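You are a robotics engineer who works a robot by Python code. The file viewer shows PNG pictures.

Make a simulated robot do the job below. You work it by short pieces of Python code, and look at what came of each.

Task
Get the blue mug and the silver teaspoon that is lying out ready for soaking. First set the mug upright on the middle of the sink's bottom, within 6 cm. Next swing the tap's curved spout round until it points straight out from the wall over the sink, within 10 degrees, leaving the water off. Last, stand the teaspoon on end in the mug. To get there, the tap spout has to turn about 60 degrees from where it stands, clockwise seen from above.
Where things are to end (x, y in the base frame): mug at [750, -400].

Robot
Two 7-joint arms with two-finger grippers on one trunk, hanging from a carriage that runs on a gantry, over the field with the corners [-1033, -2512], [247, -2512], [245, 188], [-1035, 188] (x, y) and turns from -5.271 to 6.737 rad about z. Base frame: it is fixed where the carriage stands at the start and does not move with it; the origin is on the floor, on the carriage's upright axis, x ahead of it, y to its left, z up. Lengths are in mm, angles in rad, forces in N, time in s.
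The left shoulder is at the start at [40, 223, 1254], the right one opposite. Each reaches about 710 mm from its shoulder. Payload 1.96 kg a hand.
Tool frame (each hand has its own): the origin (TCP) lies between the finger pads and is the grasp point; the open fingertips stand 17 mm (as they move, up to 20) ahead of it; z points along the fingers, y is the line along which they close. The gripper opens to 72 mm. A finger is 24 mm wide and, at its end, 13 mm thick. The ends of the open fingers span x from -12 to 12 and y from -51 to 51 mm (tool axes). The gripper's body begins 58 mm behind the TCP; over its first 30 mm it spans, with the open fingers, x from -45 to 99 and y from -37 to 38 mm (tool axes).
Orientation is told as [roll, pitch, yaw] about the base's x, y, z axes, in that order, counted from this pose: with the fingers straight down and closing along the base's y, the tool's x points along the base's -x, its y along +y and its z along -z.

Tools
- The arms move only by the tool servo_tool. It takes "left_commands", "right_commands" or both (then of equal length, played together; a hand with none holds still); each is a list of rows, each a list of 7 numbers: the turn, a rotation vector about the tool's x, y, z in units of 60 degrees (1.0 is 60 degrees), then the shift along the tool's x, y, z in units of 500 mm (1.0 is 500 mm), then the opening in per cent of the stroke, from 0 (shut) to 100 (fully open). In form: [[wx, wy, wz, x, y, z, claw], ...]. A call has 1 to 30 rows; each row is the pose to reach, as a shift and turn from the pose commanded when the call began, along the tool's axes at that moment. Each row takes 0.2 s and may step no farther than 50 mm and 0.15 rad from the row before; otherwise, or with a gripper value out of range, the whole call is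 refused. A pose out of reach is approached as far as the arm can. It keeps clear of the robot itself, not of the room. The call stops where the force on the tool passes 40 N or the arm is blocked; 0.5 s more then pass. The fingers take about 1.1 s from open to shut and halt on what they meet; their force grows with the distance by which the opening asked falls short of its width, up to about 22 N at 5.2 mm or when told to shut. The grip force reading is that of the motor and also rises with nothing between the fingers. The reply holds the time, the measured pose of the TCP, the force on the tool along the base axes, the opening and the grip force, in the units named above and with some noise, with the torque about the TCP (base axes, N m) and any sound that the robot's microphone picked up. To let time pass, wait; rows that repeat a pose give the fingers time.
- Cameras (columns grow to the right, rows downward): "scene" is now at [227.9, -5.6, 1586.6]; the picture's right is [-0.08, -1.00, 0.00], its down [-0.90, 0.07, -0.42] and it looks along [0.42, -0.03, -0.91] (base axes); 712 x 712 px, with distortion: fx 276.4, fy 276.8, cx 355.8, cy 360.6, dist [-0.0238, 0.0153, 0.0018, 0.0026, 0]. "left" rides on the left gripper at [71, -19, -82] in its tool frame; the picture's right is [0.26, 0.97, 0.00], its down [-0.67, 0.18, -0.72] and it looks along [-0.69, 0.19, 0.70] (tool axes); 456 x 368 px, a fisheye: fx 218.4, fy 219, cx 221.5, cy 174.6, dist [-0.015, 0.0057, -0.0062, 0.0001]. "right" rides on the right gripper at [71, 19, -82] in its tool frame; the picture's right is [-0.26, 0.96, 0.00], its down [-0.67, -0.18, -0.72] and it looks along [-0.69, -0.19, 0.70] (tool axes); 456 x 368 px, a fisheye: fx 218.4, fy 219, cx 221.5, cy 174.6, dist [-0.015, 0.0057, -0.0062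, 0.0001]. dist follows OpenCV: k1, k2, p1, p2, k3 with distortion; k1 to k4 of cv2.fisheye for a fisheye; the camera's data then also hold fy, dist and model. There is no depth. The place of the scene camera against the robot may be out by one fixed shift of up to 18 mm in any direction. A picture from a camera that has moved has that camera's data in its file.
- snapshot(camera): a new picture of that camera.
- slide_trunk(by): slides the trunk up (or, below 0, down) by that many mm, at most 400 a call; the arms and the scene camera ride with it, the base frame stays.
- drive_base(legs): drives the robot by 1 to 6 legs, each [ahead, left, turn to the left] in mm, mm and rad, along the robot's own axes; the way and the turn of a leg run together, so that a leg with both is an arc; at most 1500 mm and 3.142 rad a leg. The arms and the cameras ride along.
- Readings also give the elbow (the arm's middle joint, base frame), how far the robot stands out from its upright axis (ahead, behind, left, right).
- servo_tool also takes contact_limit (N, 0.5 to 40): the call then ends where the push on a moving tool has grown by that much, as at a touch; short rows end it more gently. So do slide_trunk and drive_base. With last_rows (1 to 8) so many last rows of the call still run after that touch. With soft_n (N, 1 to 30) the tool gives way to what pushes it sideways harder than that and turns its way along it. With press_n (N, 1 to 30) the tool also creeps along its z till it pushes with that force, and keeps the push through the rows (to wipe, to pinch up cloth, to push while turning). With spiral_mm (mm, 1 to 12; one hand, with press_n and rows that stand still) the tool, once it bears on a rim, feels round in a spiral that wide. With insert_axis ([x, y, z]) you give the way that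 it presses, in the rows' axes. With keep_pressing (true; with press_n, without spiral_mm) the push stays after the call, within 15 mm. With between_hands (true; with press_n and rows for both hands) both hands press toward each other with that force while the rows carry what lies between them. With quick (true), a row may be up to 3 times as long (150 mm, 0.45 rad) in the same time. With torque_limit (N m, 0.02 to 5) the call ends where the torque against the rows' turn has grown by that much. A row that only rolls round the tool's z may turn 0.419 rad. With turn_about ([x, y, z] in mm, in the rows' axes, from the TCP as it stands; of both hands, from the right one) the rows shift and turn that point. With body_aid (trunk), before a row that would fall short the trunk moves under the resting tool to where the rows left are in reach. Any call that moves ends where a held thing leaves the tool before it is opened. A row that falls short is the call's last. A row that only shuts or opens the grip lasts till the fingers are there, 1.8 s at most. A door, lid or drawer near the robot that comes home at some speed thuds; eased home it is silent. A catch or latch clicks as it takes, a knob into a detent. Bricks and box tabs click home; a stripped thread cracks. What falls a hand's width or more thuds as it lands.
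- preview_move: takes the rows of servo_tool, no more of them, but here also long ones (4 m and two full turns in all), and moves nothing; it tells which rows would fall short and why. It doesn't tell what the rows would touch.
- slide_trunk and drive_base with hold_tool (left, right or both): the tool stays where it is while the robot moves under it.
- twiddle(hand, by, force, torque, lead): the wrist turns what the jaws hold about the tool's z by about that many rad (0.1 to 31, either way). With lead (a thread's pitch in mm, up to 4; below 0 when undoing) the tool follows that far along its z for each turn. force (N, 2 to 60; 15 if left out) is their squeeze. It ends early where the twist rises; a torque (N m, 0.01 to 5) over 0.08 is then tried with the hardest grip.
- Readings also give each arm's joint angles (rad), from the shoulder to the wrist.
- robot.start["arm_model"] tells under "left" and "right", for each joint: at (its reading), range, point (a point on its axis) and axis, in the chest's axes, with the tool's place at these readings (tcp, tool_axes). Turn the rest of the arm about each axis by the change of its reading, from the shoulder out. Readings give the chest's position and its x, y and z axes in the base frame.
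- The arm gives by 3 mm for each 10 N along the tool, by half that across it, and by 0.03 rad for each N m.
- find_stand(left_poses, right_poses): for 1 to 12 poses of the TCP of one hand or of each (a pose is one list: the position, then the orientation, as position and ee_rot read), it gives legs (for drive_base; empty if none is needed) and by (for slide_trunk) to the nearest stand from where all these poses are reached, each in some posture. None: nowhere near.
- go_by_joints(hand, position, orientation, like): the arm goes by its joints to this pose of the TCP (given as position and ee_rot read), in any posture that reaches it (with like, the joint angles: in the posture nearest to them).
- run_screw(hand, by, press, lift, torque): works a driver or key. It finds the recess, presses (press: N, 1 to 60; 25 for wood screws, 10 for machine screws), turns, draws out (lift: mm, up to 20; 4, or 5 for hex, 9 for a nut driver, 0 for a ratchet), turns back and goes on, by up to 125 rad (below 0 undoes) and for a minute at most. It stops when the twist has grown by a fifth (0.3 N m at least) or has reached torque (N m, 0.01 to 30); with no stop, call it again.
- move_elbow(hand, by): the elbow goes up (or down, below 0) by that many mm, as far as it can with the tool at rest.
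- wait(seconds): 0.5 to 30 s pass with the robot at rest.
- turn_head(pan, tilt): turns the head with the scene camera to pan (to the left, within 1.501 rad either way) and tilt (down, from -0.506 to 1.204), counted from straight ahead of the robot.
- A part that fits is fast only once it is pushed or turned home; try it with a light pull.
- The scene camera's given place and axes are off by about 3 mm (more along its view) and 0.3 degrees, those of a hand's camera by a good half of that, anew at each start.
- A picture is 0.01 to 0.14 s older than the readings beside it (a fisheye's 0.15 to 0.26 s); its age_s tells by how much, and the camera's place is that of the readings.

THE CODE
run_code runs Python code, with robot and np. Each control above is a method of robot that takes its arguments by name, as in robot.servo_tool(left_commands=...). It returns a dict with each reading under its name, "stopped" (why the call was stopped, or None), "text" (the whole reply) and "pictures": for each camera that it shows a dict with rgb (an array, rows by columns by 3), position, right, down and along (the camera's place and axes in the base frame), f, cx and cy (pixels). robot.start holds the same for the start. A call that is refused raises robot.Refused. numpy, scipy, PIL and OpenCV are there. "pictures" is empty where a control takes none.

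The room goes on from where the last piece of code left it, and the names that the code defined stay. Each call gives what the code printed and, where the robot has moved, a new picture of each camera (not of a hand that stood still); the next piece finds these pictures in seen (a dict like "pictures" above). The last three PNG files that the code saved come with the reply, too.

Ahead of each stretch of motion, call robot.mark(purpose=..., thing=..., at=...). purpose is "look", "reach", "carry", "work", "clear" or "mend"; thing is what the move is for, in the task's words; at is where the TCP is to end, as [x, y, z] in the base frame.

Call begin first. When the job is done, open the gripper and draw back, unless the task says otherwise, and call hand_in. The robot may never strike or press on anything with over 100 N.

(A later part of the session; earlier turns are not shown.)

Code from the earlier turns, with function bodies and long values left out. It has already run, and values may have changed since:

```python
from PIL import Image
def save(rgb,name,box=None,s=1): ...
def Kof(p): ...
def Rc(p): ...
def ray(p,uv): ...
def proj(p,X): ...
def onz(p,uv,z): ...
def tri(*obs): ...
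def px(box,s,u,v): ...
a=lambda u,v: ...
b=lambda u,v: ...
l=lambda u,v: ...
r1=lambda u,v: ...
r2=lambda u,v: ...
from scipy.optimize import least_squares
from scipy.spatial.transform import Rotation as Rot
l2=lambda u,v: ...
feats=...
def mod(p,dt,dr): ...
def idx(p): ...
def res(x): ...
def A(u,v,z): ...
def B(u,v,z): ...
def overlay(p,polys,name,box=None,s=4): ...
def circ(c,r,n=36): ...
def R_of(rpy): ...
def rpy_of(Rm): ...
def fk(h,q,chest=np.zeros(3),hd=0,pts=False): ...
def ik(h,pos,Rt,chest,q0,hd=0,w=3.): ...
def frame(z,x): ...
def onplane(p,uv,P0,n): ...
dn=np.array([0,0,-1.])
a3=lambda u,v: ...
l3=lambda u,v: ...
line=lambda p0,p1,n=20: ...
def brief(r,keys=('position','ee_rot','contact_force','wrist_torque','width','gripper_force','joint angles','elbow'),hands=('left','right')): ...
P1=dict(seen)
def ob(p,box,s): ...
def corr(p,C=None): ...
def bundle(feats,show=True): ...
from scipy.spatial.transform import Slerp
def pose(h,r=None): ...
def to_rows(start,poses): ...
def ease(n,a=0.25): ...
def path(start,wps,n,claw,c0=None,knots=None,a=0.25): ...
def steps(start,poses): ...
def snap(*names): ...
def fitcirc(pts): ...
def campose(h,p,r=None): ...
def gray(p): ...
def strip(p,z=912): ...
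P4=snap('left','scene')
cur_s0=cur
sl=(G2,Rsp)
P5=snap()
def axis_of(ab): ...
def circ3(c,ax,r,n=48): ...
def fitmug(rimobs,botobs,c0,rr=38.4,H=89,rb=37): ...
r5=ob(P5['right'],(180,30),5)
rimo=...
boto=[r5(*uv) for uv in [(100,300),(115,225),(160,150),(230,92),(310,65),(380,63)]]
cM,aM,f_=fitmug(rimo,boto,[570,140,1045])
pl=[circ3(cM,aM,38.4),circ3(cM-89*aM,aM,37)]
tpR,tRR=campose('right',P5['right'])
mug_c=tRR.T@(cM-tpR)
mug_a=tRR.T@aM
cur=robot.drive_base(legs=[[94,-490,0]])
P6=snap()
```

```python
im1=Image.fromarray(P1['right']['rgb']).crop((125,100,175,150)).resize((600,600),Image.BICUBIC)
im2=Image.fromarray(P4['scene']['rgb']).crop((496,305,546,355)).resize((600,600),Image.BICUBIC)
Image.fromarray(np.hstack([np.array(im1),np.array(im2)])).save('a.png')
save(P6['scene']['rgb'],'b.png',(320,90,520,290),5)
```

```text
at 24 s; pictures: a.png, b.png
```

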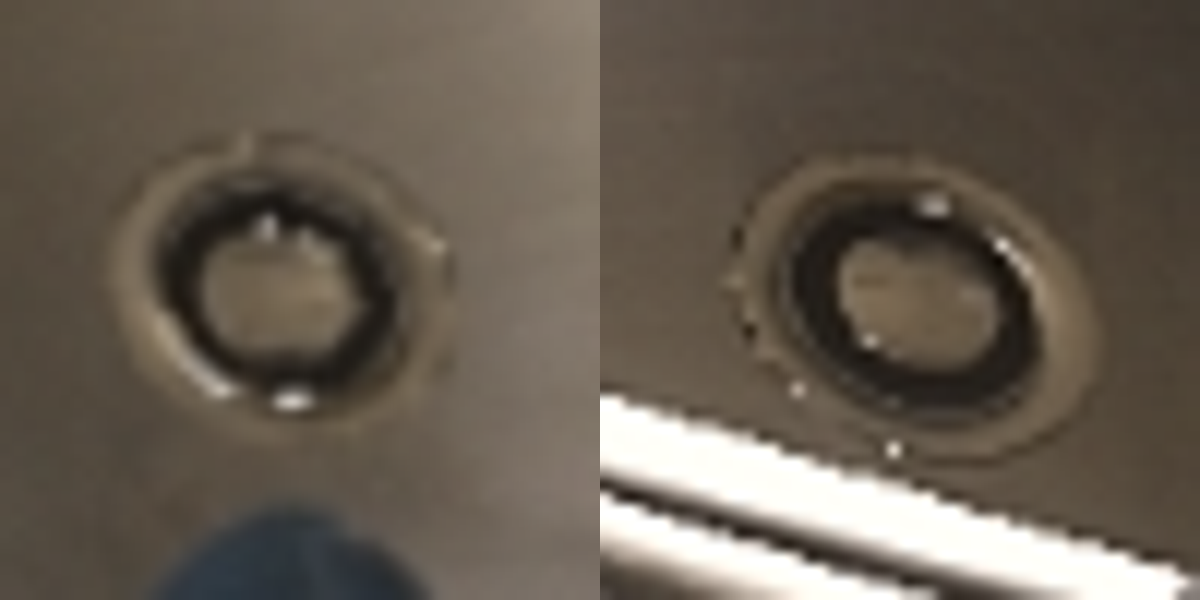

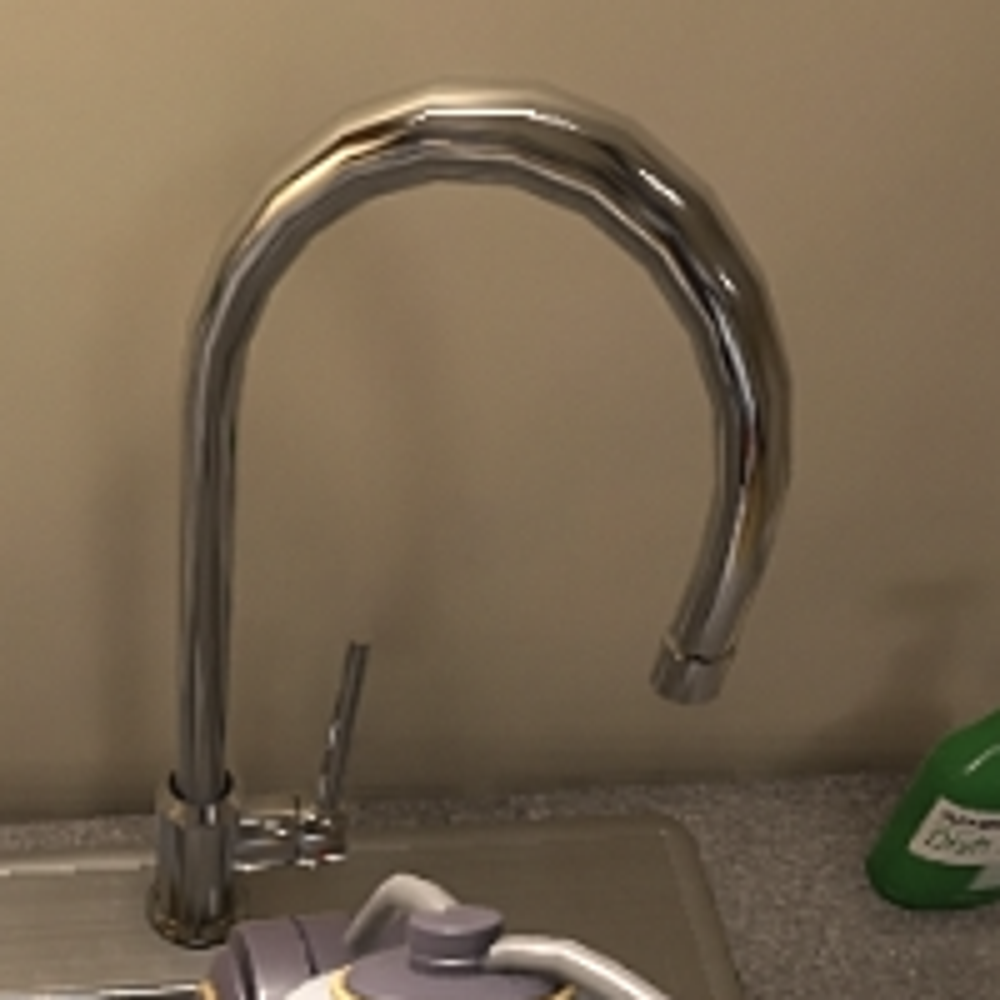

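```python
b3=ob(P6['scene'],(320,90),5)
feats['lever']+=[b3(360,645)];feats['spouttip']+=[b3(686,680)];feats['collar']+=[b3(201,785)];feats['tapbase']+=[b3(194,915)]
feats['plugknob']+=[(P6['scene'],(285,274.5))]
CAL,PT=bundle(feats)
def align(u,v):
    c=np.cross(u,v);return Rot.from_rotvec(c/np.linalg.norm(c)*np.arctan2(np.linalg.norm(c),u@v)).as_matrix()
sr=campose('right',P6['right'])
Rpl=align(sr[1]@mug_a,np.array([0,0,1.]))@sr[1]
tgt_rim=np.array([743,-400,736+91.]);Tpl=tgt_rim-Rpl@mug_c;print(sr[0],Tpl,rpy_of(Rpl))
pp=path(sr,[(Tpl+[-8,3,110],Rpl),(Tpl+[0,0,22],Rpl)],12,0,a=0.35);print(steps(sr,pp))
print(robot.preview_move(right_commands=to_rows(sr,pp+[(Tpl-[0,0,15],Rpl,0)]))['text'])
ch=np.array(cur['chest position']);q,e,er=ik('right',Tpl,Rpl,ch,np.array(cur['right_joint angles']));print(q,e,fk('right',q,ch,pts=True)[2].round())
```

```text
[[-6.246 -7.543 -1.464 -0.001  0.004  0.003]
 [-1.899  1.165 -0.232 -0.    -0.001 -0.001]
 [-0.173  0.465  0.832 -0.003 -0.001 -0.002]] 25.10949288724472
rim [ 568.6  126.9 1002.3] [1.6 1.6 2.3]
spoontip [593.  340.1 918.2] [1.2 1.2 2. ]
spoonend [506.  447.5 911.7] [0.8 0.7 2.5]
milk2 [698.4 391.8 908.1] [2.9 2.  4.1]
milk1 [696.4 304.3 912.2] [2.6 2.6 3.9]
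sugar [903.7 147.5 999.4] [3.2 1.8 2.6]
drain [ 778.3 -400.9  737.9] [3.3 3.4 5. ]
plugknob [ 975.1 -212.2  926.4] [3.8 2.3 3.8]
tapbase [ 977.  -399.   913.2] [3.  2.2 3.1]
collar [ 983.2 -402.2  990.4] [3.1 2.2 2.9]
lever [ 981.1 -466.8 1064. ] [3.1 2.2 2.7]
sinkc [ 529.7 -138.9  909.8] [2.  2.  3.4]
sinkc2 [ 533.8 -671.6  899.6] [10.3 24.5 26.6]
teapotknob [ 864.1  363.5 1052.4] [4.3 3.7 3.5]
spouttip [ 887.6 -566.9 1112.2] [3.2 2.5 2.7]
counterc [434.1 495.7 909.4] [1.  0.9 2.2]
[ 663.347 -400.456 1037.75 ] [ 743.217 -440.575  799.278] [ 0.305 -0.02  -0.003]
(np.float64(31.3), np.float64(0.058))
every row is in reach
[ 1.709  0.055  0.522  1.017  0.281 -0.665 -0.162] 0.05847294074217838 [[ 282. -509. 1123.]
 [ 282. -573. 1123.]
 [ 359. -578. 1134.]
 [ 543. -574. 1135.]
 [ 696. -502. 1018.]
 [ 740. -492.  964.]
 [ 741. -476.  912.]]
at 24 s; pictures: scene
```

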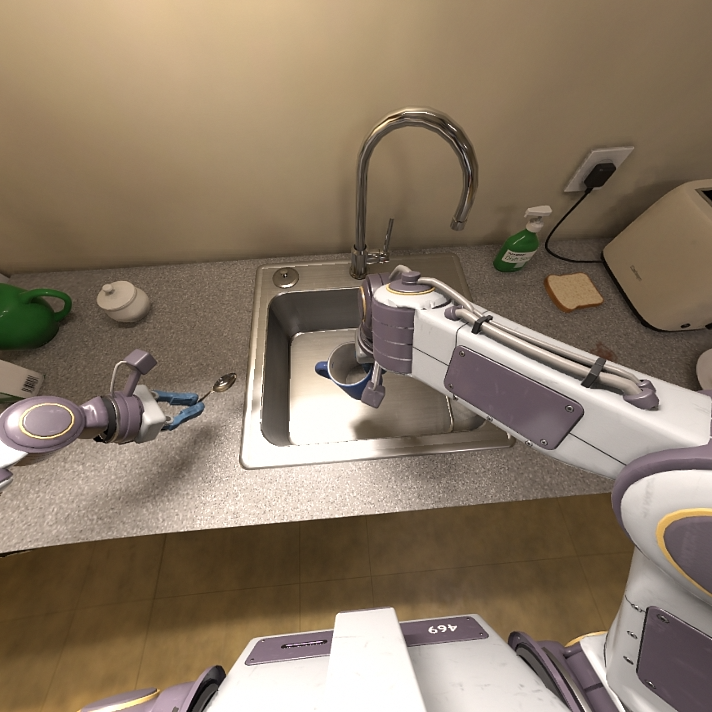

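```python
robot.mark(purpose='carry',thing='blue mug',at=Tpl.tolist())
cur=robot.servo_tool(right_commands=to_rows(sr,pp));brief(cur,hands=('right',))
if not cur['stopped']:
    st=(Tpl+[0,0,22],Rpl)
    cur=robot.servo_tool(right_commands=to_rows(st,[(st[0]-[0,0,3*i],Rpl,0) for i in range(1,14)]),contact_limit=3);brief(cur,hands=('right',))
P7=snap()
```

```text
t 26.4 stopped None base [243.2, -350.0, 0.002] chest [241.8, -350.9, 1123.3]
  right {'position': [740.9, -440.5, 820.5], 'ee_rot': [0.307, -0.017, 0.001], 'contact_force': [0.1, -1.0, -3.7], 'wrist_torque': [-0.15, -0.01, -0.02], 'width': 4.3, 'gripper_force': 19.9, 'joint angles': [1.785, 0.075, 0.511, 1.093, 0.269, -0.674, -0.136], 'elbow': [544.4, -576.1, 1157.0]}
t 28.2 stopped stopped in row 7 (right hand): the force on the tool changed by as much as was asked; the commanded pose now lies on the row's line, as far along as the tool got base [243.2, -350.0, 0.002] chest [241.8, -350.9, 1123.3]
  right {'position': [741.9, -441.5, 808.2], 'ee_rot': [0.307, -0.017, 0.001], 'contact_force': [-0.1, -0.5, -3.0], 'wrist_torque': [-0.15, -0.01, -0.02], 'width': 4.3, 'gripper_force': 20.6, 'joint angles': [1.745, 0.065, 0.504, 1.059, 0.258, -0.667, -0.14], 'elbow': [544.4, -576.6, 1142.4]}
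at 28 s; pictures: scene, right
```

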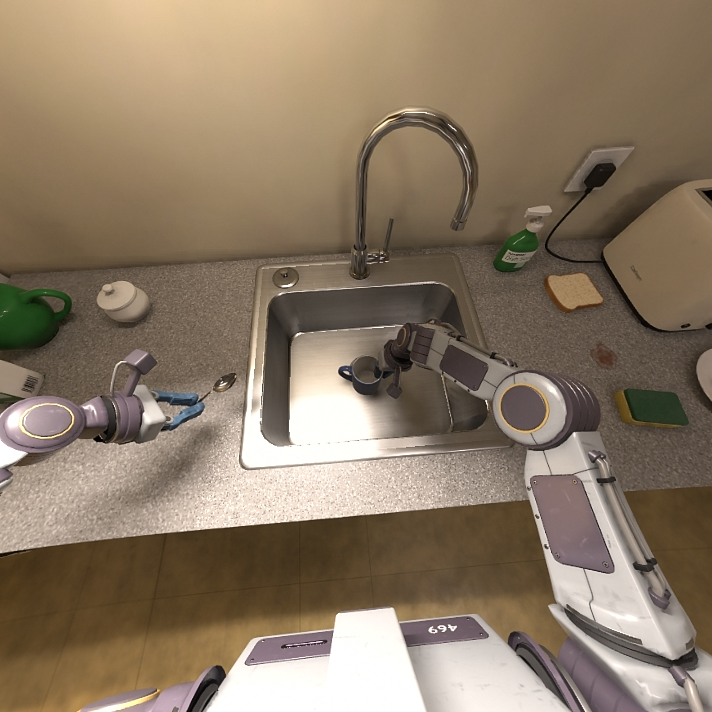

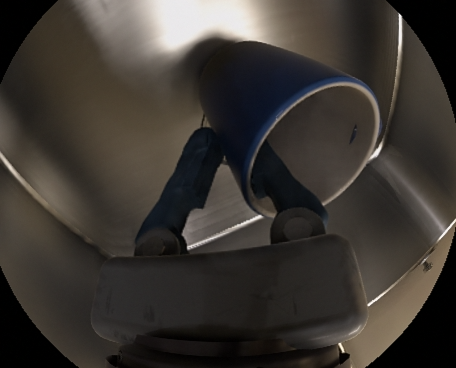

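```python
st=campose('right',P7['right']);print(st[0])
cur=robot.servo_tool(right_commands=to_rows(st,[(st[0]-[0,0,2],st[1],0)]));brief(cur,hands=('right',))
```

```text
[ 742.209 -439.459  807.311]
t 28.6 stopped None base [243.1, -350.0, 0.002] chest [241.7, -351.0, 1123.5]
  right {'position': [742.6, -442.0, 807.9], 'ee_rot': [0.309, -0.015, 0.001], 'contact_force': [-1.8, 0.0, 3.1], 'wrist_torque': [-0.08, 0.05, 0.0], 'width': 4.3, 'gripper_force': 20.7, 'joint angles': [1.742, 0.063, 0.504, 1.051, 0.257, -0.672, -0.14], 'elbow': [544.4, -576.6, 1142.4]}
at 29 s; pictures: scene
```

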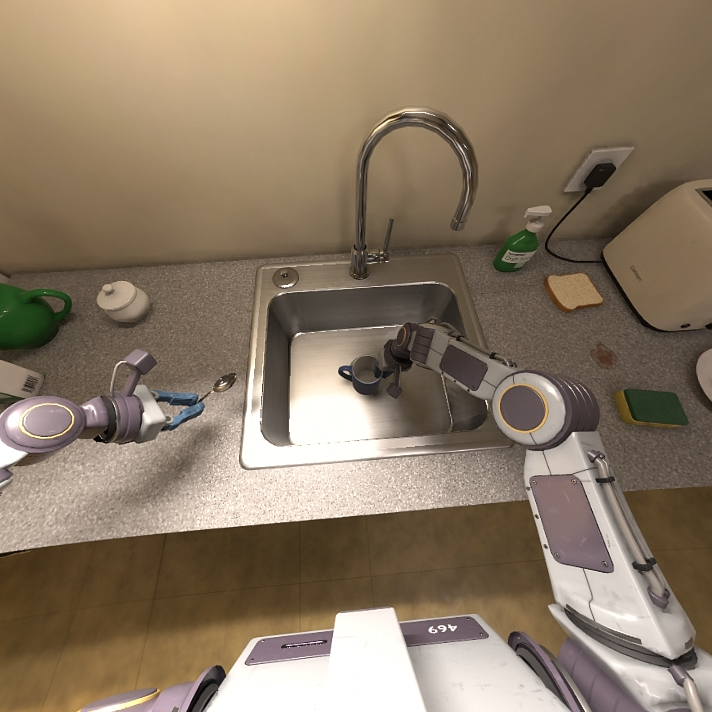

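```python
tapc=np.array([981.5,-401.3,0]);tip=PT['spouttip'].copy();rs=np.linalg.norm((tip-tapc)[:2]);a0=np.arctan2(*(tip-tapc)[1::-1])%(2*np.pi);print(rs,np.degrees(a0))
dr=np.array([np.cos(a0),np.sin(a0),0]);n=np.cross(dr,[0,0,1])
for uv in [(208,600),(217,345),(340,162),(480,130),(640,175),(722,300),(752,420),(738,550),(702,645),(686,680),(697,550),(772,560)]:
    X=onplane(corr(P6['scene']),b3(*uv)[1],tapc,n);print(uv,X.round(),((X-tapc)@dr).round())
def Rhp(head,pitch):
    h=np.array([np.cos(np.radians(head)),np.sin(np.radians(head)),0]);p_=np.radians(pitch)
    return frame(h*np.cos(p_)+dn*np.sin(p_),dn*np.cos(p_)-h*np.sin(p_))
Gt=np.array([tip[0],tip[1],1155.]);Rt0=Rhp(38,25)
Gtcp=Gt-4*Rt0[:,2]
preT=Gtcp-60*Rt0[:,2]
st=(st[0]-[0,0,2],st[1]);st_rel=st
pp1=[(st[0],st[1],42)]+path(st,[(st[0]+[0,-2,75],st[1])],4,42,a=0.3)
st2=(pp1[-1][0],pp1[-1][1])
pp2=path(st2,[(np.array([775,-570,1115.]),Slerp([0,1],Rot.from_matrix([st2[1],Rt0]))(0.7).as_matrix()),(preT,Rt0)],13,70);print(steps(st2,pp2),preT)
def arc(p0,Ra,ang,n,claw):
    out=[]
    for u in ease(n,0.3):
        Rz=Rot.from_rotvec([0,0,ang*u]).as_matrix();out.append((tapc+Rz@(p0-tapc),Rz@Ra,claw))
    return out
test=pp1+pp2+[(Gtcp,Rt0,70)]+arc(Gtcp,Rt0,np.pi-a0,10,25)
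print(robot.preview_move(right_commands=to_rows(st,test))['text'])
q=np.array(cur['right_joint angles'])
for p_,R_,c in test[4::3]:
    q,e,er=ik('right',p_,R_,ch,q);print(p_.round(),q,round(e,1),fk('right',q,ch,pts=True)[2][[3,5]].round().tolist())
```

```text
190.36342979773252 240.44603611958564
(208, 600) [ 981. -403. 1088.] 1.0
(217, 345) [ 980. -403. 1184.] 3.0
(340, 162) [ 961. -437. 1242.] 41.0
(480, 130) [ 941. -472. 1257.] 81.0
(640, 175) [ 918. -513. 1256.] 128.0
(722, 300) [ 903. -540. 1232.] 160.0
(752, 420) [ 893. -558. 1203.] 180.0
(738, 550) [ 888. -567. 1165.] 190.0
(702, 645) [ 888. -567. 1129.] 190.0
(686, 680) [ 888. -566. 1115.] 190.0
(697, 550) [ 894. -556. 1161.] 178.0
(772, 560) [ 882. -576. 1165.] 201.0
(np.float64(43.1), np.float64(0.125)) [ 841.897 -602.606 1182.048]
every row is in reach
[ 742. -441.  880.] [ 1.948  0.099  0.536  1.189  0.311 -0.741 -0.111] 0.0 [[533.0, -585.0, 1197.0], [739.0, -494.0, 1045.0]]
[ 744. -473.  937.] [ 2.164  0.237  0.507  1.424  0.281 -0.62  -0.209] 0.0 [[508.0, -621.0, 1247.0], [718.0, -529.0, 1098.0]]
[ 757. -532. 1043.] [ 2.487  0.454  0.404  1.618  0.194 -0.509 -0.472] 0.0 [[447.0, -678.0, 1297.0], [684.0, -599.0, 1185.0]]
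[ 782. -577. 1129.] [ 2.622  0.609  0.34   1.563  0.045 -0.49  -0.739] 0.0 [[413.0, -715.0, 1300.0], [675.0, -660.0, 1237.0]]
[ 838. -601. 1179.] [ 2.436  0.629  0.43   1.22  -0.157 -0.57  -0.872] 0.0 [[442.0, -717.0, 1273.0], [715.0, -697.0, 1254.0]]
[ 881. -567. 1157.] [ 2.232  0.497  0.522  1.02  -0.177 -0.524 -0.829] 0.0 [[482.0, -685.0, 1249.0], [755.0, -660.0, 1230.0]]
[ 830. -522. 1157.] [ 2.546  0.417  0.507  1.596  0.212  0.046 -0.558] 0.1 [[438.0, -667.0, 1311.0], [679.0, -566.0, 1230.0]]
[ 792. -443. 1157.] [ 2.589 -0.068  0.691  1.574  0.849  0.102  0.157] 0.0 [[436.0, -538.0, 1332.0], [638.0, -418.0, 1230.0]]
[ 788. -400. 1157.] [ 2.462 -0.351  0.749  1.197  1.157 -0.086  0.234] 0.1 [[447.0, -466.0, 1296.0], [643.0, -340.0, 1230.0]]
at 29 s; pictures: scene
```

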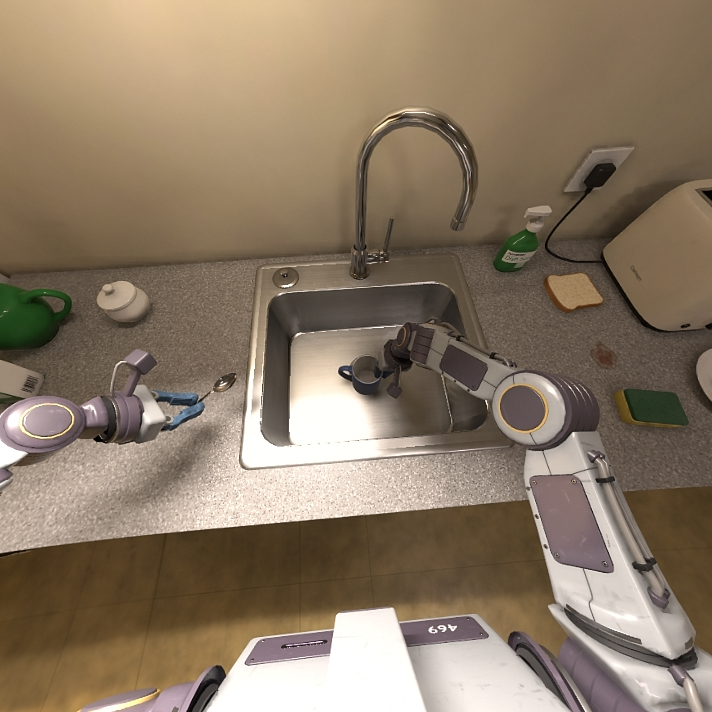

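```python
Rt0=Rhp(42,25);Gtcp=Gt-4*Rt0[:,2];preT=Gtcp-60*Rt0[:,2]
pp2=path(st2,[(np.array([775,-570,1115.]),Slerp([0,1],Rot.from_matrix([st2[1],Rt0]))(0.7).as_matrix()),(preT,Rt0)],13,70);print(steps(st2,pp2))
robot.mark(purpose='clear',thing='blue mug',at=st2[0].tolist())
cur=robot.servo_tool(right_commands=to_rows(st_rel,pp1));brief(cur,hands=('right',))
P8=snap()
if not cur['stopped']:
    robot.mark(purpose='reach',thing="tap's curved spout",at=preT.tolist())
    cur=robot.servo_tool(right_commands=to_rows(st2,pp2));brief(cur,hands=('right',))
P9=snap()
save(P8['right']['rgb'],'a.png',None,2)
```

```text
(np.float64(42.9), np.float64(0.128))
t 30.9 stopped None base [243.2, -350.0, 0.002] chest [241.9, -350.9, 1123.3]
  right {'position': [742.0, -441.5, 881.0], 'ee_rot': [0.306, -0.018, -0.001], 'contact_force': [0.2, 0.2, -0.4], 'wrist_torque': [0.0, -0.01, -0.02], 'width': 30.0, 'gripper_force': 0.2, 'joint angles': [1.958, 0.108, 0.531, 1.211, 0.304, -0.73, -0.105], 'elbow': [534.0, -587.2, 1199.8]}
t 33.8 stopped None base [243.2, -350.0, 0.002] chest [242.0, -350.9, 1123.4]
  right {'position': [843.5, -605.4, 1182.6], 'ee_rot': [-0.01, -1.13, 0.739], 'contact_force': [1.3, -0.4, 0.2], 'wrist_torque': [-0.04, 0.0, -0.02], 'width': 50.0, 'gripper_force': 0.0, 'joint angles': [2.367, 0.63, 0.449, 1.096, -0.244, -0.684, -0.881], 'elbow': [453.2, -714.7, 1261.3]}
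at 34 s; pictures: scene, right, a.png
```

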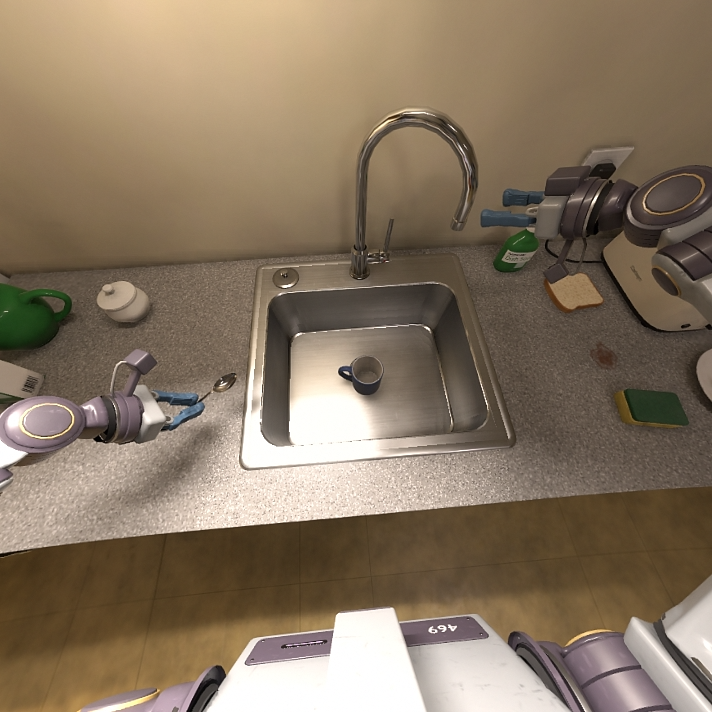

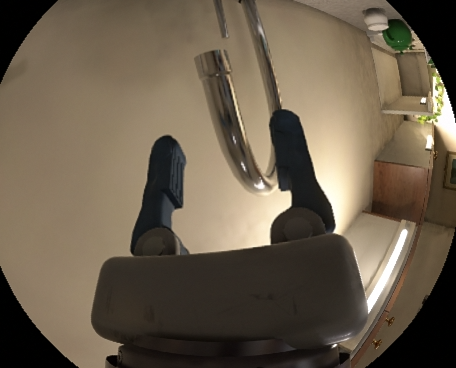

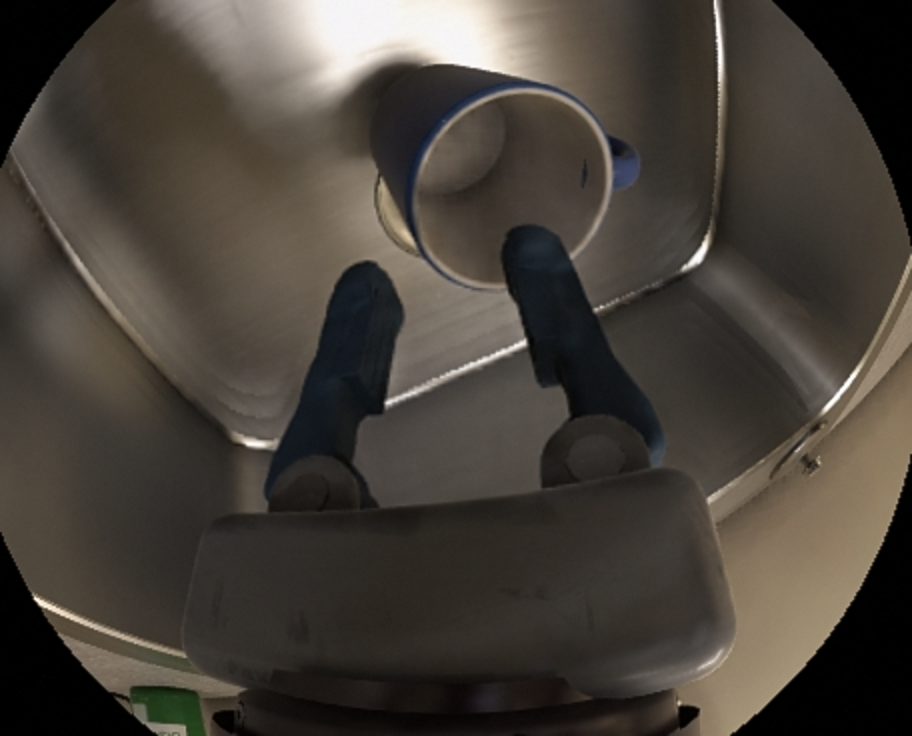

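```python
r8=ob(P8['right'],(0,0),2)
rimo=[r8(*uv) for uv in [(417,200),(427,155),(460,112),(515,92),(570,103),(600,135),(609,180),(598,225),(575,254),(490,286),(450,272),(425,242)]]
cM,aM,f_=fitmug(rimo,[],[742,-400,835]);print(cM,aM,f_.round(1))
print(fitcirc([onz(corr(p),uv,835) for p,uv in rimo]))
overlay(corr(P9['right']),[line([tip[0],tip[1],1112],[tip[0],tip[1],1172],7),circ(tip,12.5,16),line(tapc+[0,0,990],tapc+[0,0,1170],10),PT['lever'][None]],'a.png',(160,0,320,210),5)
overlay(corr(P9['scene']),[circ(cM,38.4),circ(cM-[0,0,89],37)],'b.png',(330,345,400,405),12)
print(campose('right',P9['right'])[0],preT)
```

```text
[ 744.782 -397.523  830.638] [-0.037 -0.015  0.999] [-0.3 -0.1  0.4 -0.3  0.   0.1 -0.2  0.4 -0.3 -0.1  0.2  0.1]
(array([ 742.6, -399.1]), np.float64(37.6))
[ 844.826 -605.712 1183.11 ] [ 844.499 -605.708 1182.048]
at 34 s; pictures: a.png, b.png
```

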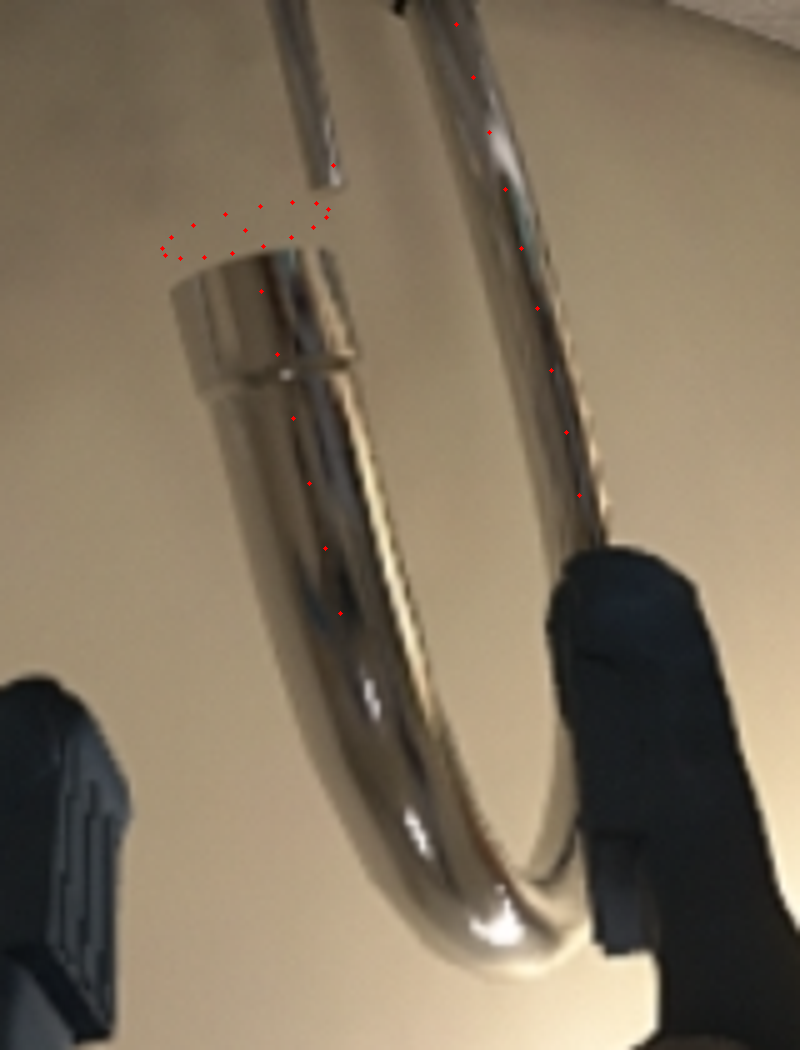

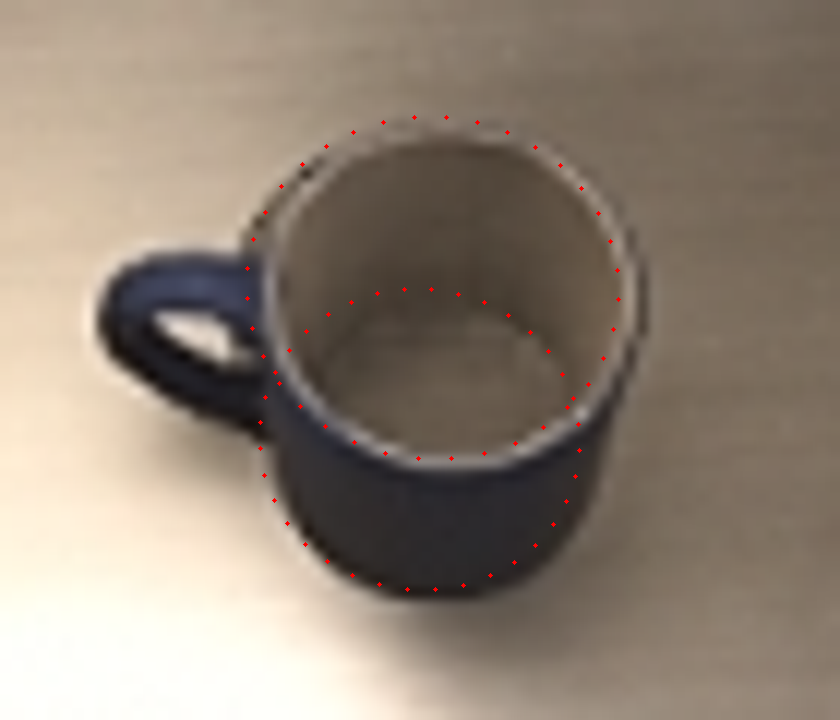

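```python
r9=ob(P9['right'],(160,0),5)
feats['spouttip']+=[r9(251,272)];feats['lever']+=[r9(328,187)]
CAL,PT=bundle(feats,False)
for k in ('spouttip','collar','tapbase','lever'): print(k,PT[k])
tip=PT['spouttip'].copy()
tapc=np.array([(PT['collar'][0]+PT['tapbase'][0]+PT['lever'][0])/3,-401.8,0]);rs=np.linalg.norm((tip-tapc)[:2]);a0=np.arctan2(*(tip-tapc)[1::-1])%(2*np.pi);print(tapc,rs,np.degrees(a0))
assert np.linalg.norm(tip[:2]-Gt[:2])<8
Gt=np.array([tip[0],tip[1],1157.]);Gtcp=Gt-2*Rt0[:,2]
st=(campose('right',P9['right'])[0],Rt0)
robot.mark(purpose='reach',thing="tap's curved spout",at=Gtcp.tolist())
cur=robot.servo_tool(right_commands=to_rows(st,path(st,[(Gtcp,Rt0)],5,70)+[(Gtcp,Rt0,20),(Gtcp,Rt0,20)]));brief(cur,hands=('right',))
```

```text
spouttip [ 887.918 -566.871 1117.381]
collar [ 983.196 -402.426  994.871]
tapbase [ 976.949 -399.24   917.594]
lever [ 983.063 -467.863 1068.159]
[ 981.069 -401.8      0.   ] 189.5403003395167 240.56356009358834
t 36.6 stopped None base [243.2, -350.0, 0.002] chest [242.0, -350.9, 1123.4]
  right {'position': [886.3, -568.3, 1158.7], 'ee_rot': [-0.005, -1.13, 0.739], 'contact_force': [0.0, 0.8, 0.2], 'wrist_torque': [-0.02, -0.01, 0.01], 'width': 21.6, 'gripper_force': 21.4, 'joint angles': [2.138, 0.485, 0.56, 0.845, -0.264, -0.688, -0.836], 'elbow': [493.8, -680.4, 1233.1]}
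at 37 s; pictures: scene, right
```

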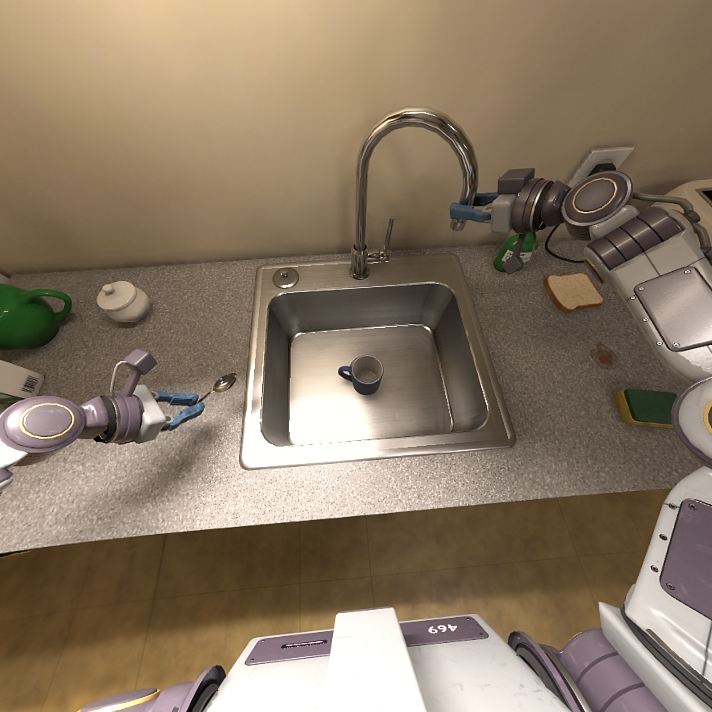

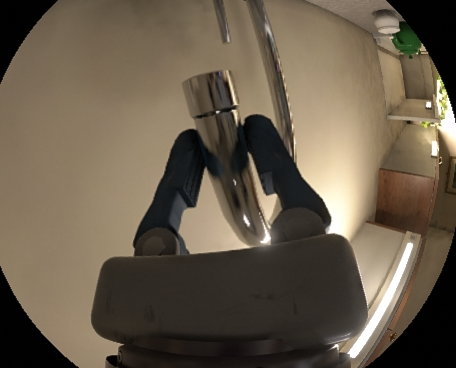

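```python
st=(Gtcp,Rt0);pa=arc(Gtcp,Rt0,np.pi-a0,16,20);print(steps(st,pa))
robot.mark(purpose='work',thing="tap's curved spout",at=pa[-1][0].tolist())
cur=robot.servo_tool(right_commands=to_rows(st,pa));brief(cur,hands=('right',))
P10=snap()
```

```text
(np.float64(18.0), np.float64(0.094))
t 40.3 stopped None base [243.2, -350.0, 0.002] chest [243.7, -351.2, 1124.7]
  right {'position': [793.6, -403.0, 1159.0], 'ee_rot': [0.015, -1.146, -0.343], 'contact_force': [6.2, -0.7, 2.0], 'wrist_torque': [0.0, -0.07, -0.03], 'width': 20.2, 'gripper_force': 18.2, 'joint angles': [2.505, -0.302, 0.733, 1.304, 1.073, -0.044, 0.258], 'elbow': [442.7, -475.1, 1309.8]}
at 40 s; pictures: scene, right
```

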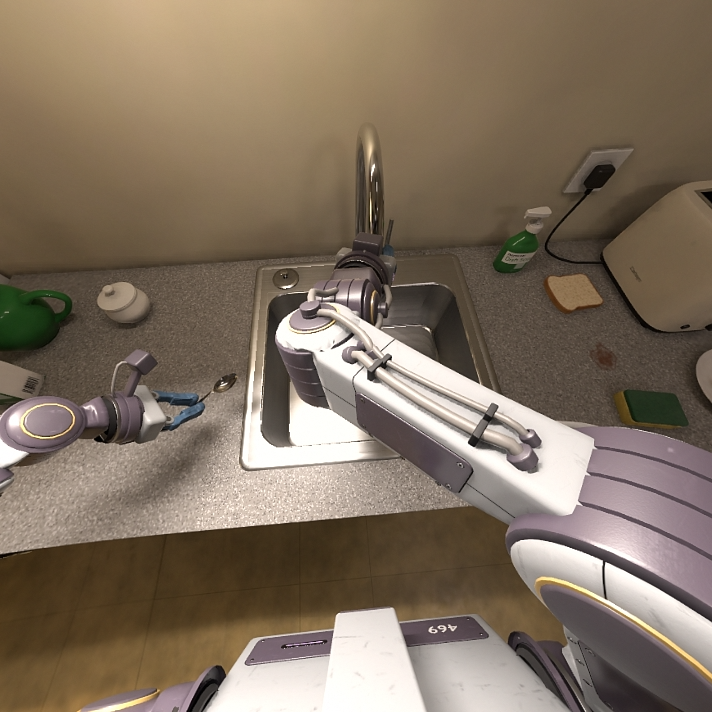

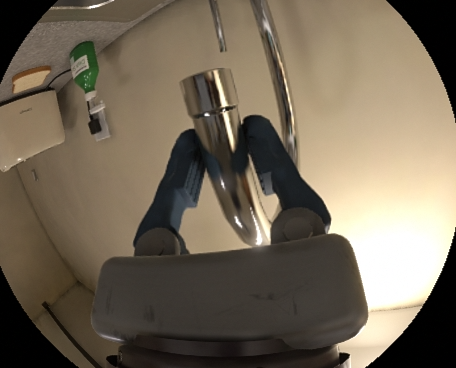

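```python
st=(pa[-1][0],pa[-1][1]);back=st[0]-70*st[1][:,2];park=np.array([640,-620,1170.]);Rpark=Rhp(5,45)
pp=[(st[0],st[1],75)]+path(st,[(back,st[1]),(park,Rpark)],12,75,knots=[0,0.27,1],a=0.3);print(steps(st,pp))
pv=robot.preview_move(right_commands=to_rows(st,pp))['text'];print(pv)
assert 'every row' in pv
robot.mark(purpose='clear',thing="tap's curved spout",at=park.tolist())
cur=robot.servo_tool(right_commands=to_rows(st,pp));brief(cur)
P11=snap()
tpG,tRG=campose('left',P4['left'],cur_s0)
sp_tip=tRG.T@(onz(corr(P4['left']),(250,17.5),918.3)-tpG);sp_end=tRG.T@(onz(corr(P4['left']),(207.5,232.5),912)-tpG);print(sp_tip,sp_end,np.linalg.norm(sp_tip-sp_end))
sl=campose('left',P11['left'])
overlay(corr(P11['left']),[np.array([sl[0]+sl[1]@sp_tip,sl[0]+sl[1]@sp_end])],'a.png',(150,0,310,250),4)
overlay(corr(P11['scene']),[np.array([sl[0]+sl[1]@sp_tip,sl[0]+sl[1]@sp_end])],'b.png',(130,340,260,440),8)
```

```text
(np.float64(54.1), np.float64(0.088))
every row is in reach
Traceback (most recent call last):
  File "code37", line 7, in <module>
    cur=robot.servo_tool(right_commands=to_rows(st,pp));brief(cur)
Refused: row 10 steps farther than a row can; nothing moved
at 40 s; pictures: scene
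```

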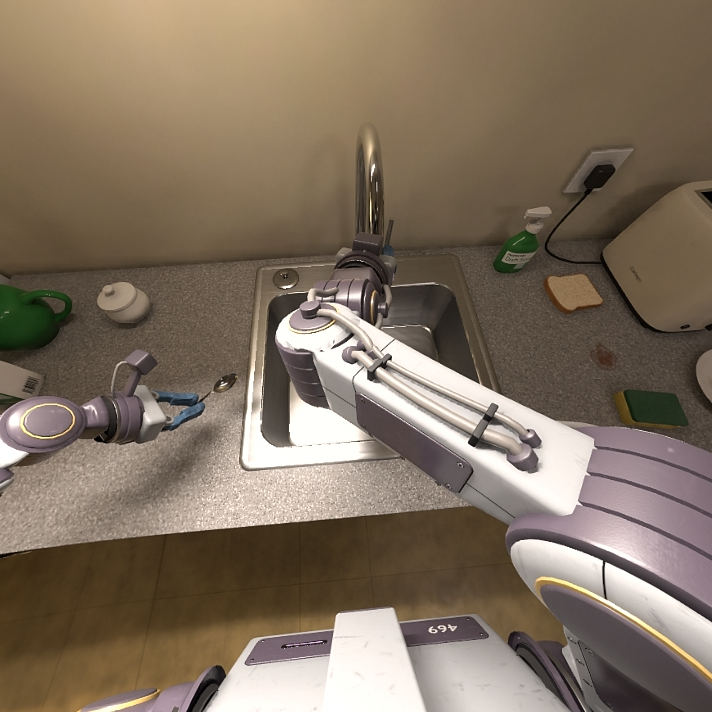

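```python
pp=[(st[0],st[1],75)]+path(st,[(back,st[1]),(park,Rpark)],14,75,knots=[0,0.25,1],a=0.3);print(steps(st,pp))
robot.mark(purpose='clear',thing="tap's curved spout",at=park.tolist())
cur=robot.servo_tool(right_commands=to_rows(st,pp));brief(cur)
P11=snap()
tpG,tRG=campose('left',P4['left'],cur_s0)
sp_tip=tRG.T@(onz(corr(P4['left']),(250,17.5),918.3)-tpG);sp_end=tRG.T@(onz(corr(P4['left']),(207.5,232.5),912)-tpG);print(sp_tip,sp_end,np.linalg.norm(sp_tip-sp_end))
sl=campose('left',P11['left'])
overlay(corr(P11['left']),[np.array([sl[0]+sl[1]@sp_tip,sl[0]+sl[1]@sp_end])],'a.png',(150,0,310,250),4)
overlay(corr(P11['scene']),[np.array([sl[0]+sl[1]@sp_tip,sl[0]+sl[1]@sp_end])],'b.png',(130,340,260,440),8)
```

```text
(np.float64(44.9), np.float64(0.073))
t 45.6 stopped None base [243.2, -350.0, 0.002] chest [241.5, -349.5, 1124.2]
  left {'position': [624.7, -81.2, 1015.4], 'ee_rot': [-0.002, 0.612, 2.232], 'contact_force': [-0.7, 0.7, 0.1], 'wrist_torque': [0.04, 0.01, 0.0], 'width': 6.9, 'gripper_force': 21.0, 'joint angles': [2.841, 0.333, -0.415, 2.108, -0.492, -0.464, 1.979], 'elbow': [373.7, -31.1, 1349.1]}
  right {'position': [637.6, -618.6, 1168.9], 'ee_rot': [0.004, -0.789, 0.085], 'contact_force': [0.3, -0.5, 0.8], 'wrist_torque': [0.01, 0.03, 0.0], 'width': 54.1, 'gripper_force': 0.0, 'joint angles': [2.876, 1.026, 1.004, 2.131, 1.281, -0.19, -0.569], 'elbow': [337.3, -782.2, 1270.3]}
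[65.289 -0.834 60.011] [-52.612   3.712 -14.715] 139.66128832553636
at 46 s; pictures: scene, right, a.png, b.png
```

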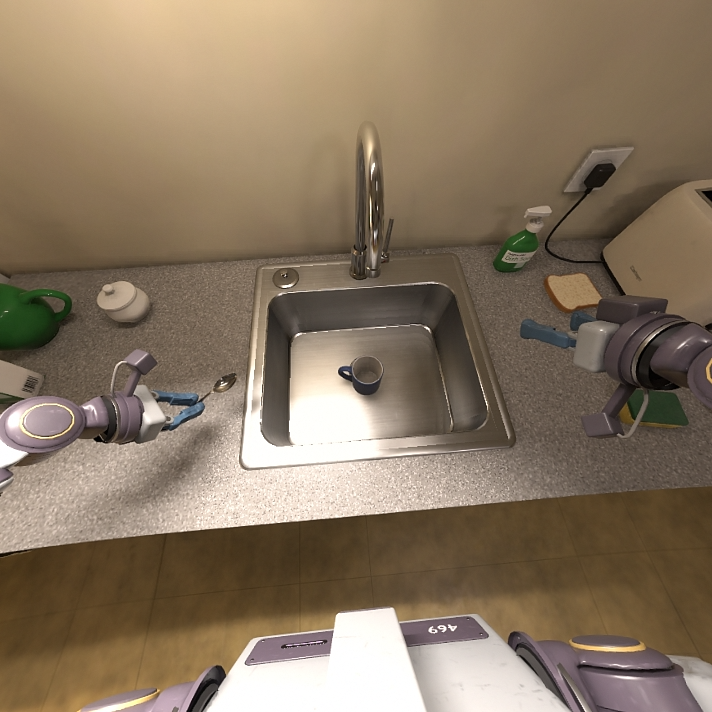

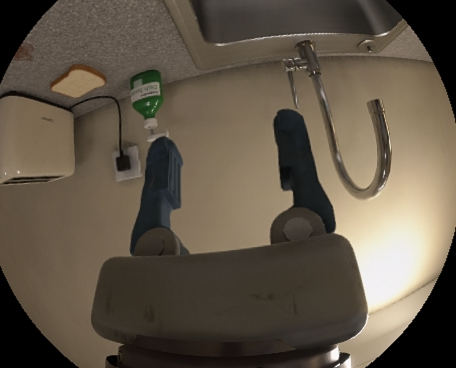

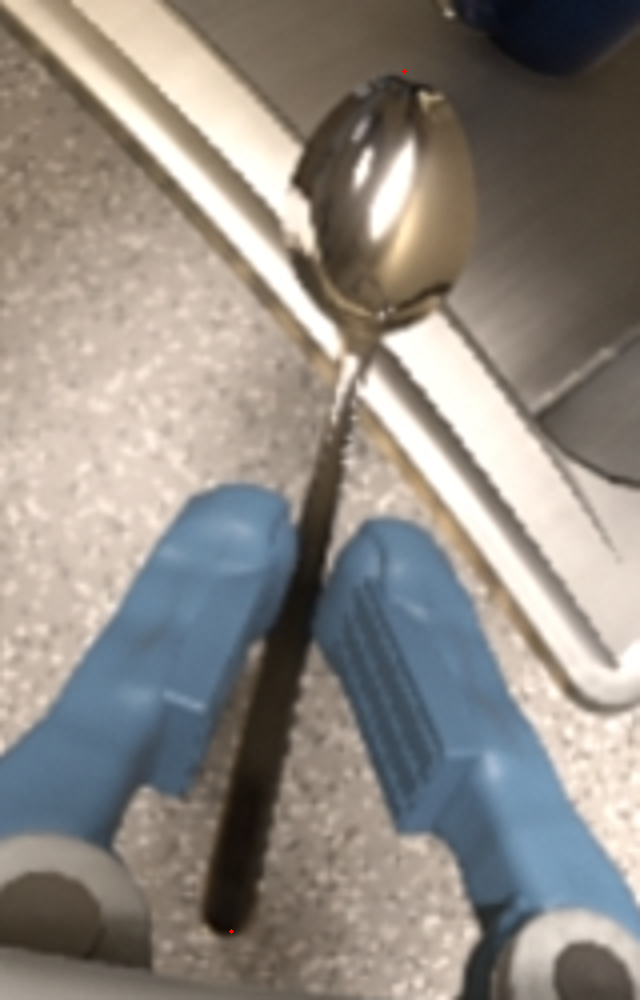

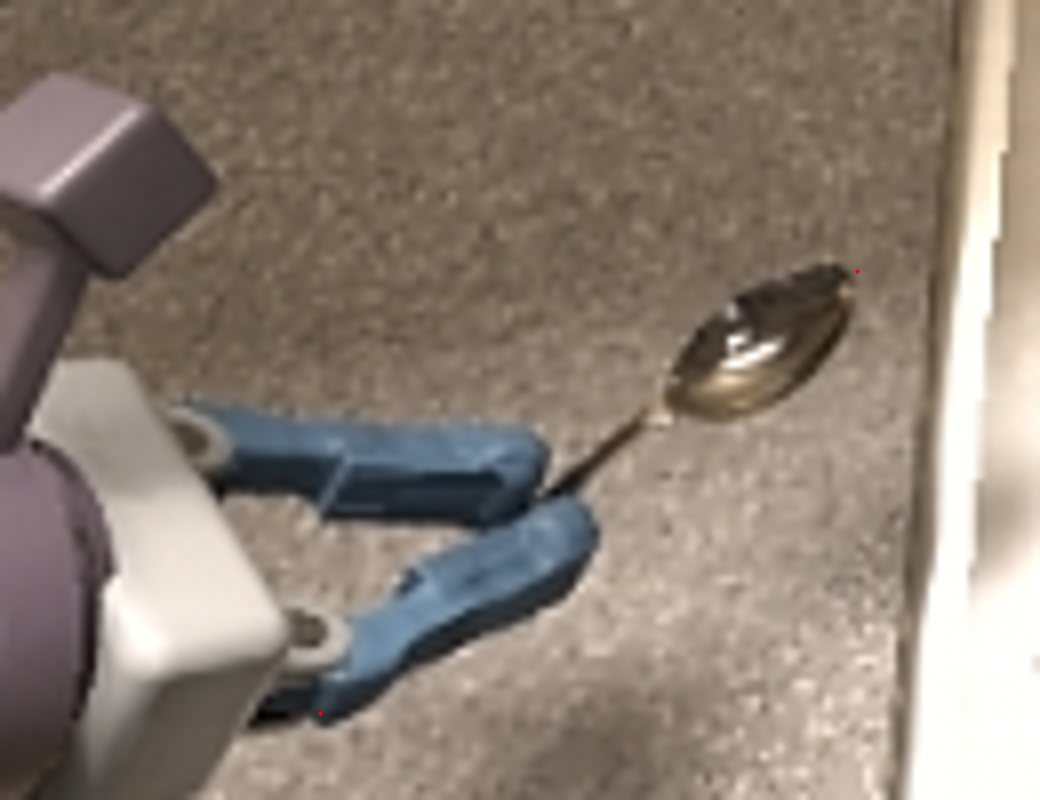

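```python
MC=np.array([742.5,-399.7,835]);hd=-40;h=np.array([np.cos(np.radians(hd)),np.sin(np.radians(hd)),0]);Rin=Rhp(hd,50)
tipgoal=MC-8*h;tipgoal[2]=753
Tin=tipgoal-Rin@sp_tip;Tpre=Tin+[0,0,102]+6*h;print(Tin,Tpre,Rin@sp_tip,Rin@sp_end)
rv=Rot.from_matrix(sl[1].T@Rin).as_rotvec();print(rv,np.linalg.norm(rv))
Rmid=sl[1]@Rot.from_rotvec(rv*0.55).as_matrix()
pp=path(sl,[(np.array([690,-270,1010.]),Rmid),(Tpre,Rin)],25,0,knots=[0,0.55,1],a=0.15);print(steps(sl,pp))
print(robot.preview_move(left_commands=to_rows(sl,pp+[(Tin-[0,0,8],Rin,0)]))['text'])
q=np.array(cur['left_joint angles']);ch=np.array(cur['chest position'])
hull=np.array([[x,y,z] for x in(-65,100) for y in(-40,40) for z in (-58,-140)])
for p_,R_,c in pp[1::2]+[pp[-1],(Tin,Rin,0)]:
    q,e,er=ik('left',p_,R_,ch,q);J=fk('left',q,ch,pts=True)[2];H_=p_+hull@R_.T
    ds=lambda X:np.linalg.norm(X-np.array([795,-403,np.clip(X[2],1117,1200)]))
    print(p_.round(),q.round(2),round(e,1),'tip',(p_+R_@sp_tip).round(),'low',H_[H_[:,2].argmin()].round(),'spout',round(min(map(ds,H_))),round(ds(J[5])),round(ds(J[4])))
```

```text
[ 745.672 -401.272  840.938] [ 750.268 -405.129  942.938] [ -9.3     6.714 -87.938] [ 26.014 -16.983  45.091]
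[ 0.128 -0.189  2.965] 2.9739328825507134
(np.float64(17.9), np.float64(0.14))
every row is in reach
[ 629.  -92. 1016.] [ 2.83  0.31 -0.39  2.11 -0.5  -0.44  1.94] 0.0 tip [ 680. -163. 1003.] low [ 547.  -44. 1024.] spout 301 450 493
[ 637. -119. 1015.] [ 2.8   0.23 -0.32  2.12 -0.51 -0.38  1.81] 0.0 tip [ 676. -197. 1001.] low [ 564.  -57. 1022.] spout 271 421 466
[ 648. -152. 1015.] [ 2.77  0.12 -0.23  2.11 -0.52 -0.31  1.64] 0.0 tip [ 671. -235.  994.] low [ 589.  -76. 1021.] spout 233 385 431
[ 659. -184. 1014.] [ 2.74  0.02 -0.16  2.09 -0.52 -0.25  1.49] 0.0 tip [ 666. -267.  985.] low [ 617.  -98. 1024.] spout 208 352 397
[ 670. -216. 1013.] [ 2.71 -0.08 -0.1   2.05 -0.53 -0.19  1.33] 0.0 tip [ 663. -295.  974.] low [ 646. -124. 1029.] spout 198 319 365
[ 681. -246. 1011.] [ 2.69 -0.19 -0.05  1.99 -0.54 -0.15  1.17] 0.0 tip [ 663. -318.  962.] low [ 675. -154. 1037.] spout 200 289 334
[ 693. -277. 1009.] [ 2.66 -0.28 -0.01  1.92 -0.54 -0.12  1.  ] 0.0 tip [ 667. -337.  950.] low [ 571. -284. 1019.] spout 169 260 306
[ 705. -306. 1003.] [ 2.62 -0.35  0.03  1.84 -0.51 -0.09  0.81] 0.0 tip [ 675. -353.  933.] low [ 584. -286.  998.] spout 123 233 279
[ 717. -335.  990.] [ 2.54 -0.35  0.13  1.75 -0.39 -0.08  0.56] 0.0 tip [ 688. -366.  912.] low [ 605. -288.  975.] spout 87 208 254
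[ 730. -363.  973.] [ 2.44 -0.35  0.21  1.65 -0.27 -0.07  0.29] 0.0 tip [ 705. -378.  889.] low [ 633. -291.  952.] spout 76 184 230
[ 742. -389.  955.] [ 2.33 -0.35  0.28  1.53 -0.17 -0.07 -0.  ] 0.0 tip [ 726. -390.  868.] low [ 666. -296.  933.] spout 95 163 208
[ 749. -403.  944.] [ 2.25 -0.35  0.32  1.45 -0.12 -0.08 -0.17] 0.0 tip [ 739. -397.  856.] low [ 686. -301.  924.] spout 80 154 197
[ 750. -405.  943.] [ 2.24 -0.35  0.33  1.44 -0.11 -0.08 -0.2 ] 0.0 tip [ 741. -398.  855.] low [ 637. -363.  923.] spout 78 153 195
[ 746. -401.  841.] [ 1.92 -0.35  0.29  1.32 -0.05  0.09 -0.31] 0.0 tip [ 736. -395.  753.] low [ 633. -359.  821.] spout 150 210 211
at 46 s; pictures: scene
```

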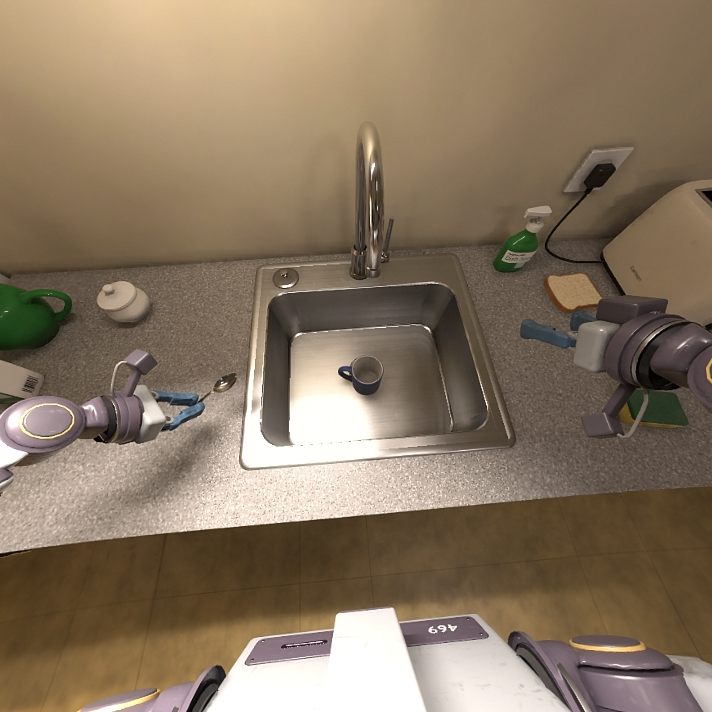

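```python
robot.mark(purpose='carry',thing='silver teaspoon',at=Tin.tolist())
cur=robot.servo_tool(left_commands=to_rows(sl,pp));brief(cur,hands=('left',))
P12=snap();sl2=campose('left',P12['left']);print(sl2[0],Tpre)
pl=[np.array([sl2[0]+sl2[1]@sp_tip,sl2[0]+sl2[1]@sp_end]),circ(MC,38.4)]
overlay(corr(P12['left']),pl,'a.png',(130,0,370,250),4)
overlay(corr(P12['scene']),pl,'b.png',(300,320,420,430),8)
```

```text
t 49.1 stopped stopped in row 16 (left hand): the held thing left the tool; the commanded pose is now the measured one base [243.2, -350.0, 0.002] chest [243.3, -350.1, 1124.5]
  left {'position': [698.4, -297.5, 1003.3], 'ee_rot': [-0.55, -0.289, 0.444], 'contact_force': [0.2, -0.8, -0.3], 'wrist_torque': [0.01, -0.03, 0.04], 'width': 0.0, 'gripper_force': 21.6, 'joint angles': [2.615, -0.171, 0.185, 1.883, -0.3, -0.129, 0.747], 'elbow': [434.0, -178.3, 1332.4]}
[ 700.757 -299.87  1004.507] [ 750.268 -405.129  942.938]
at 49 s; pictures: scene, left, a.png, b.png
```

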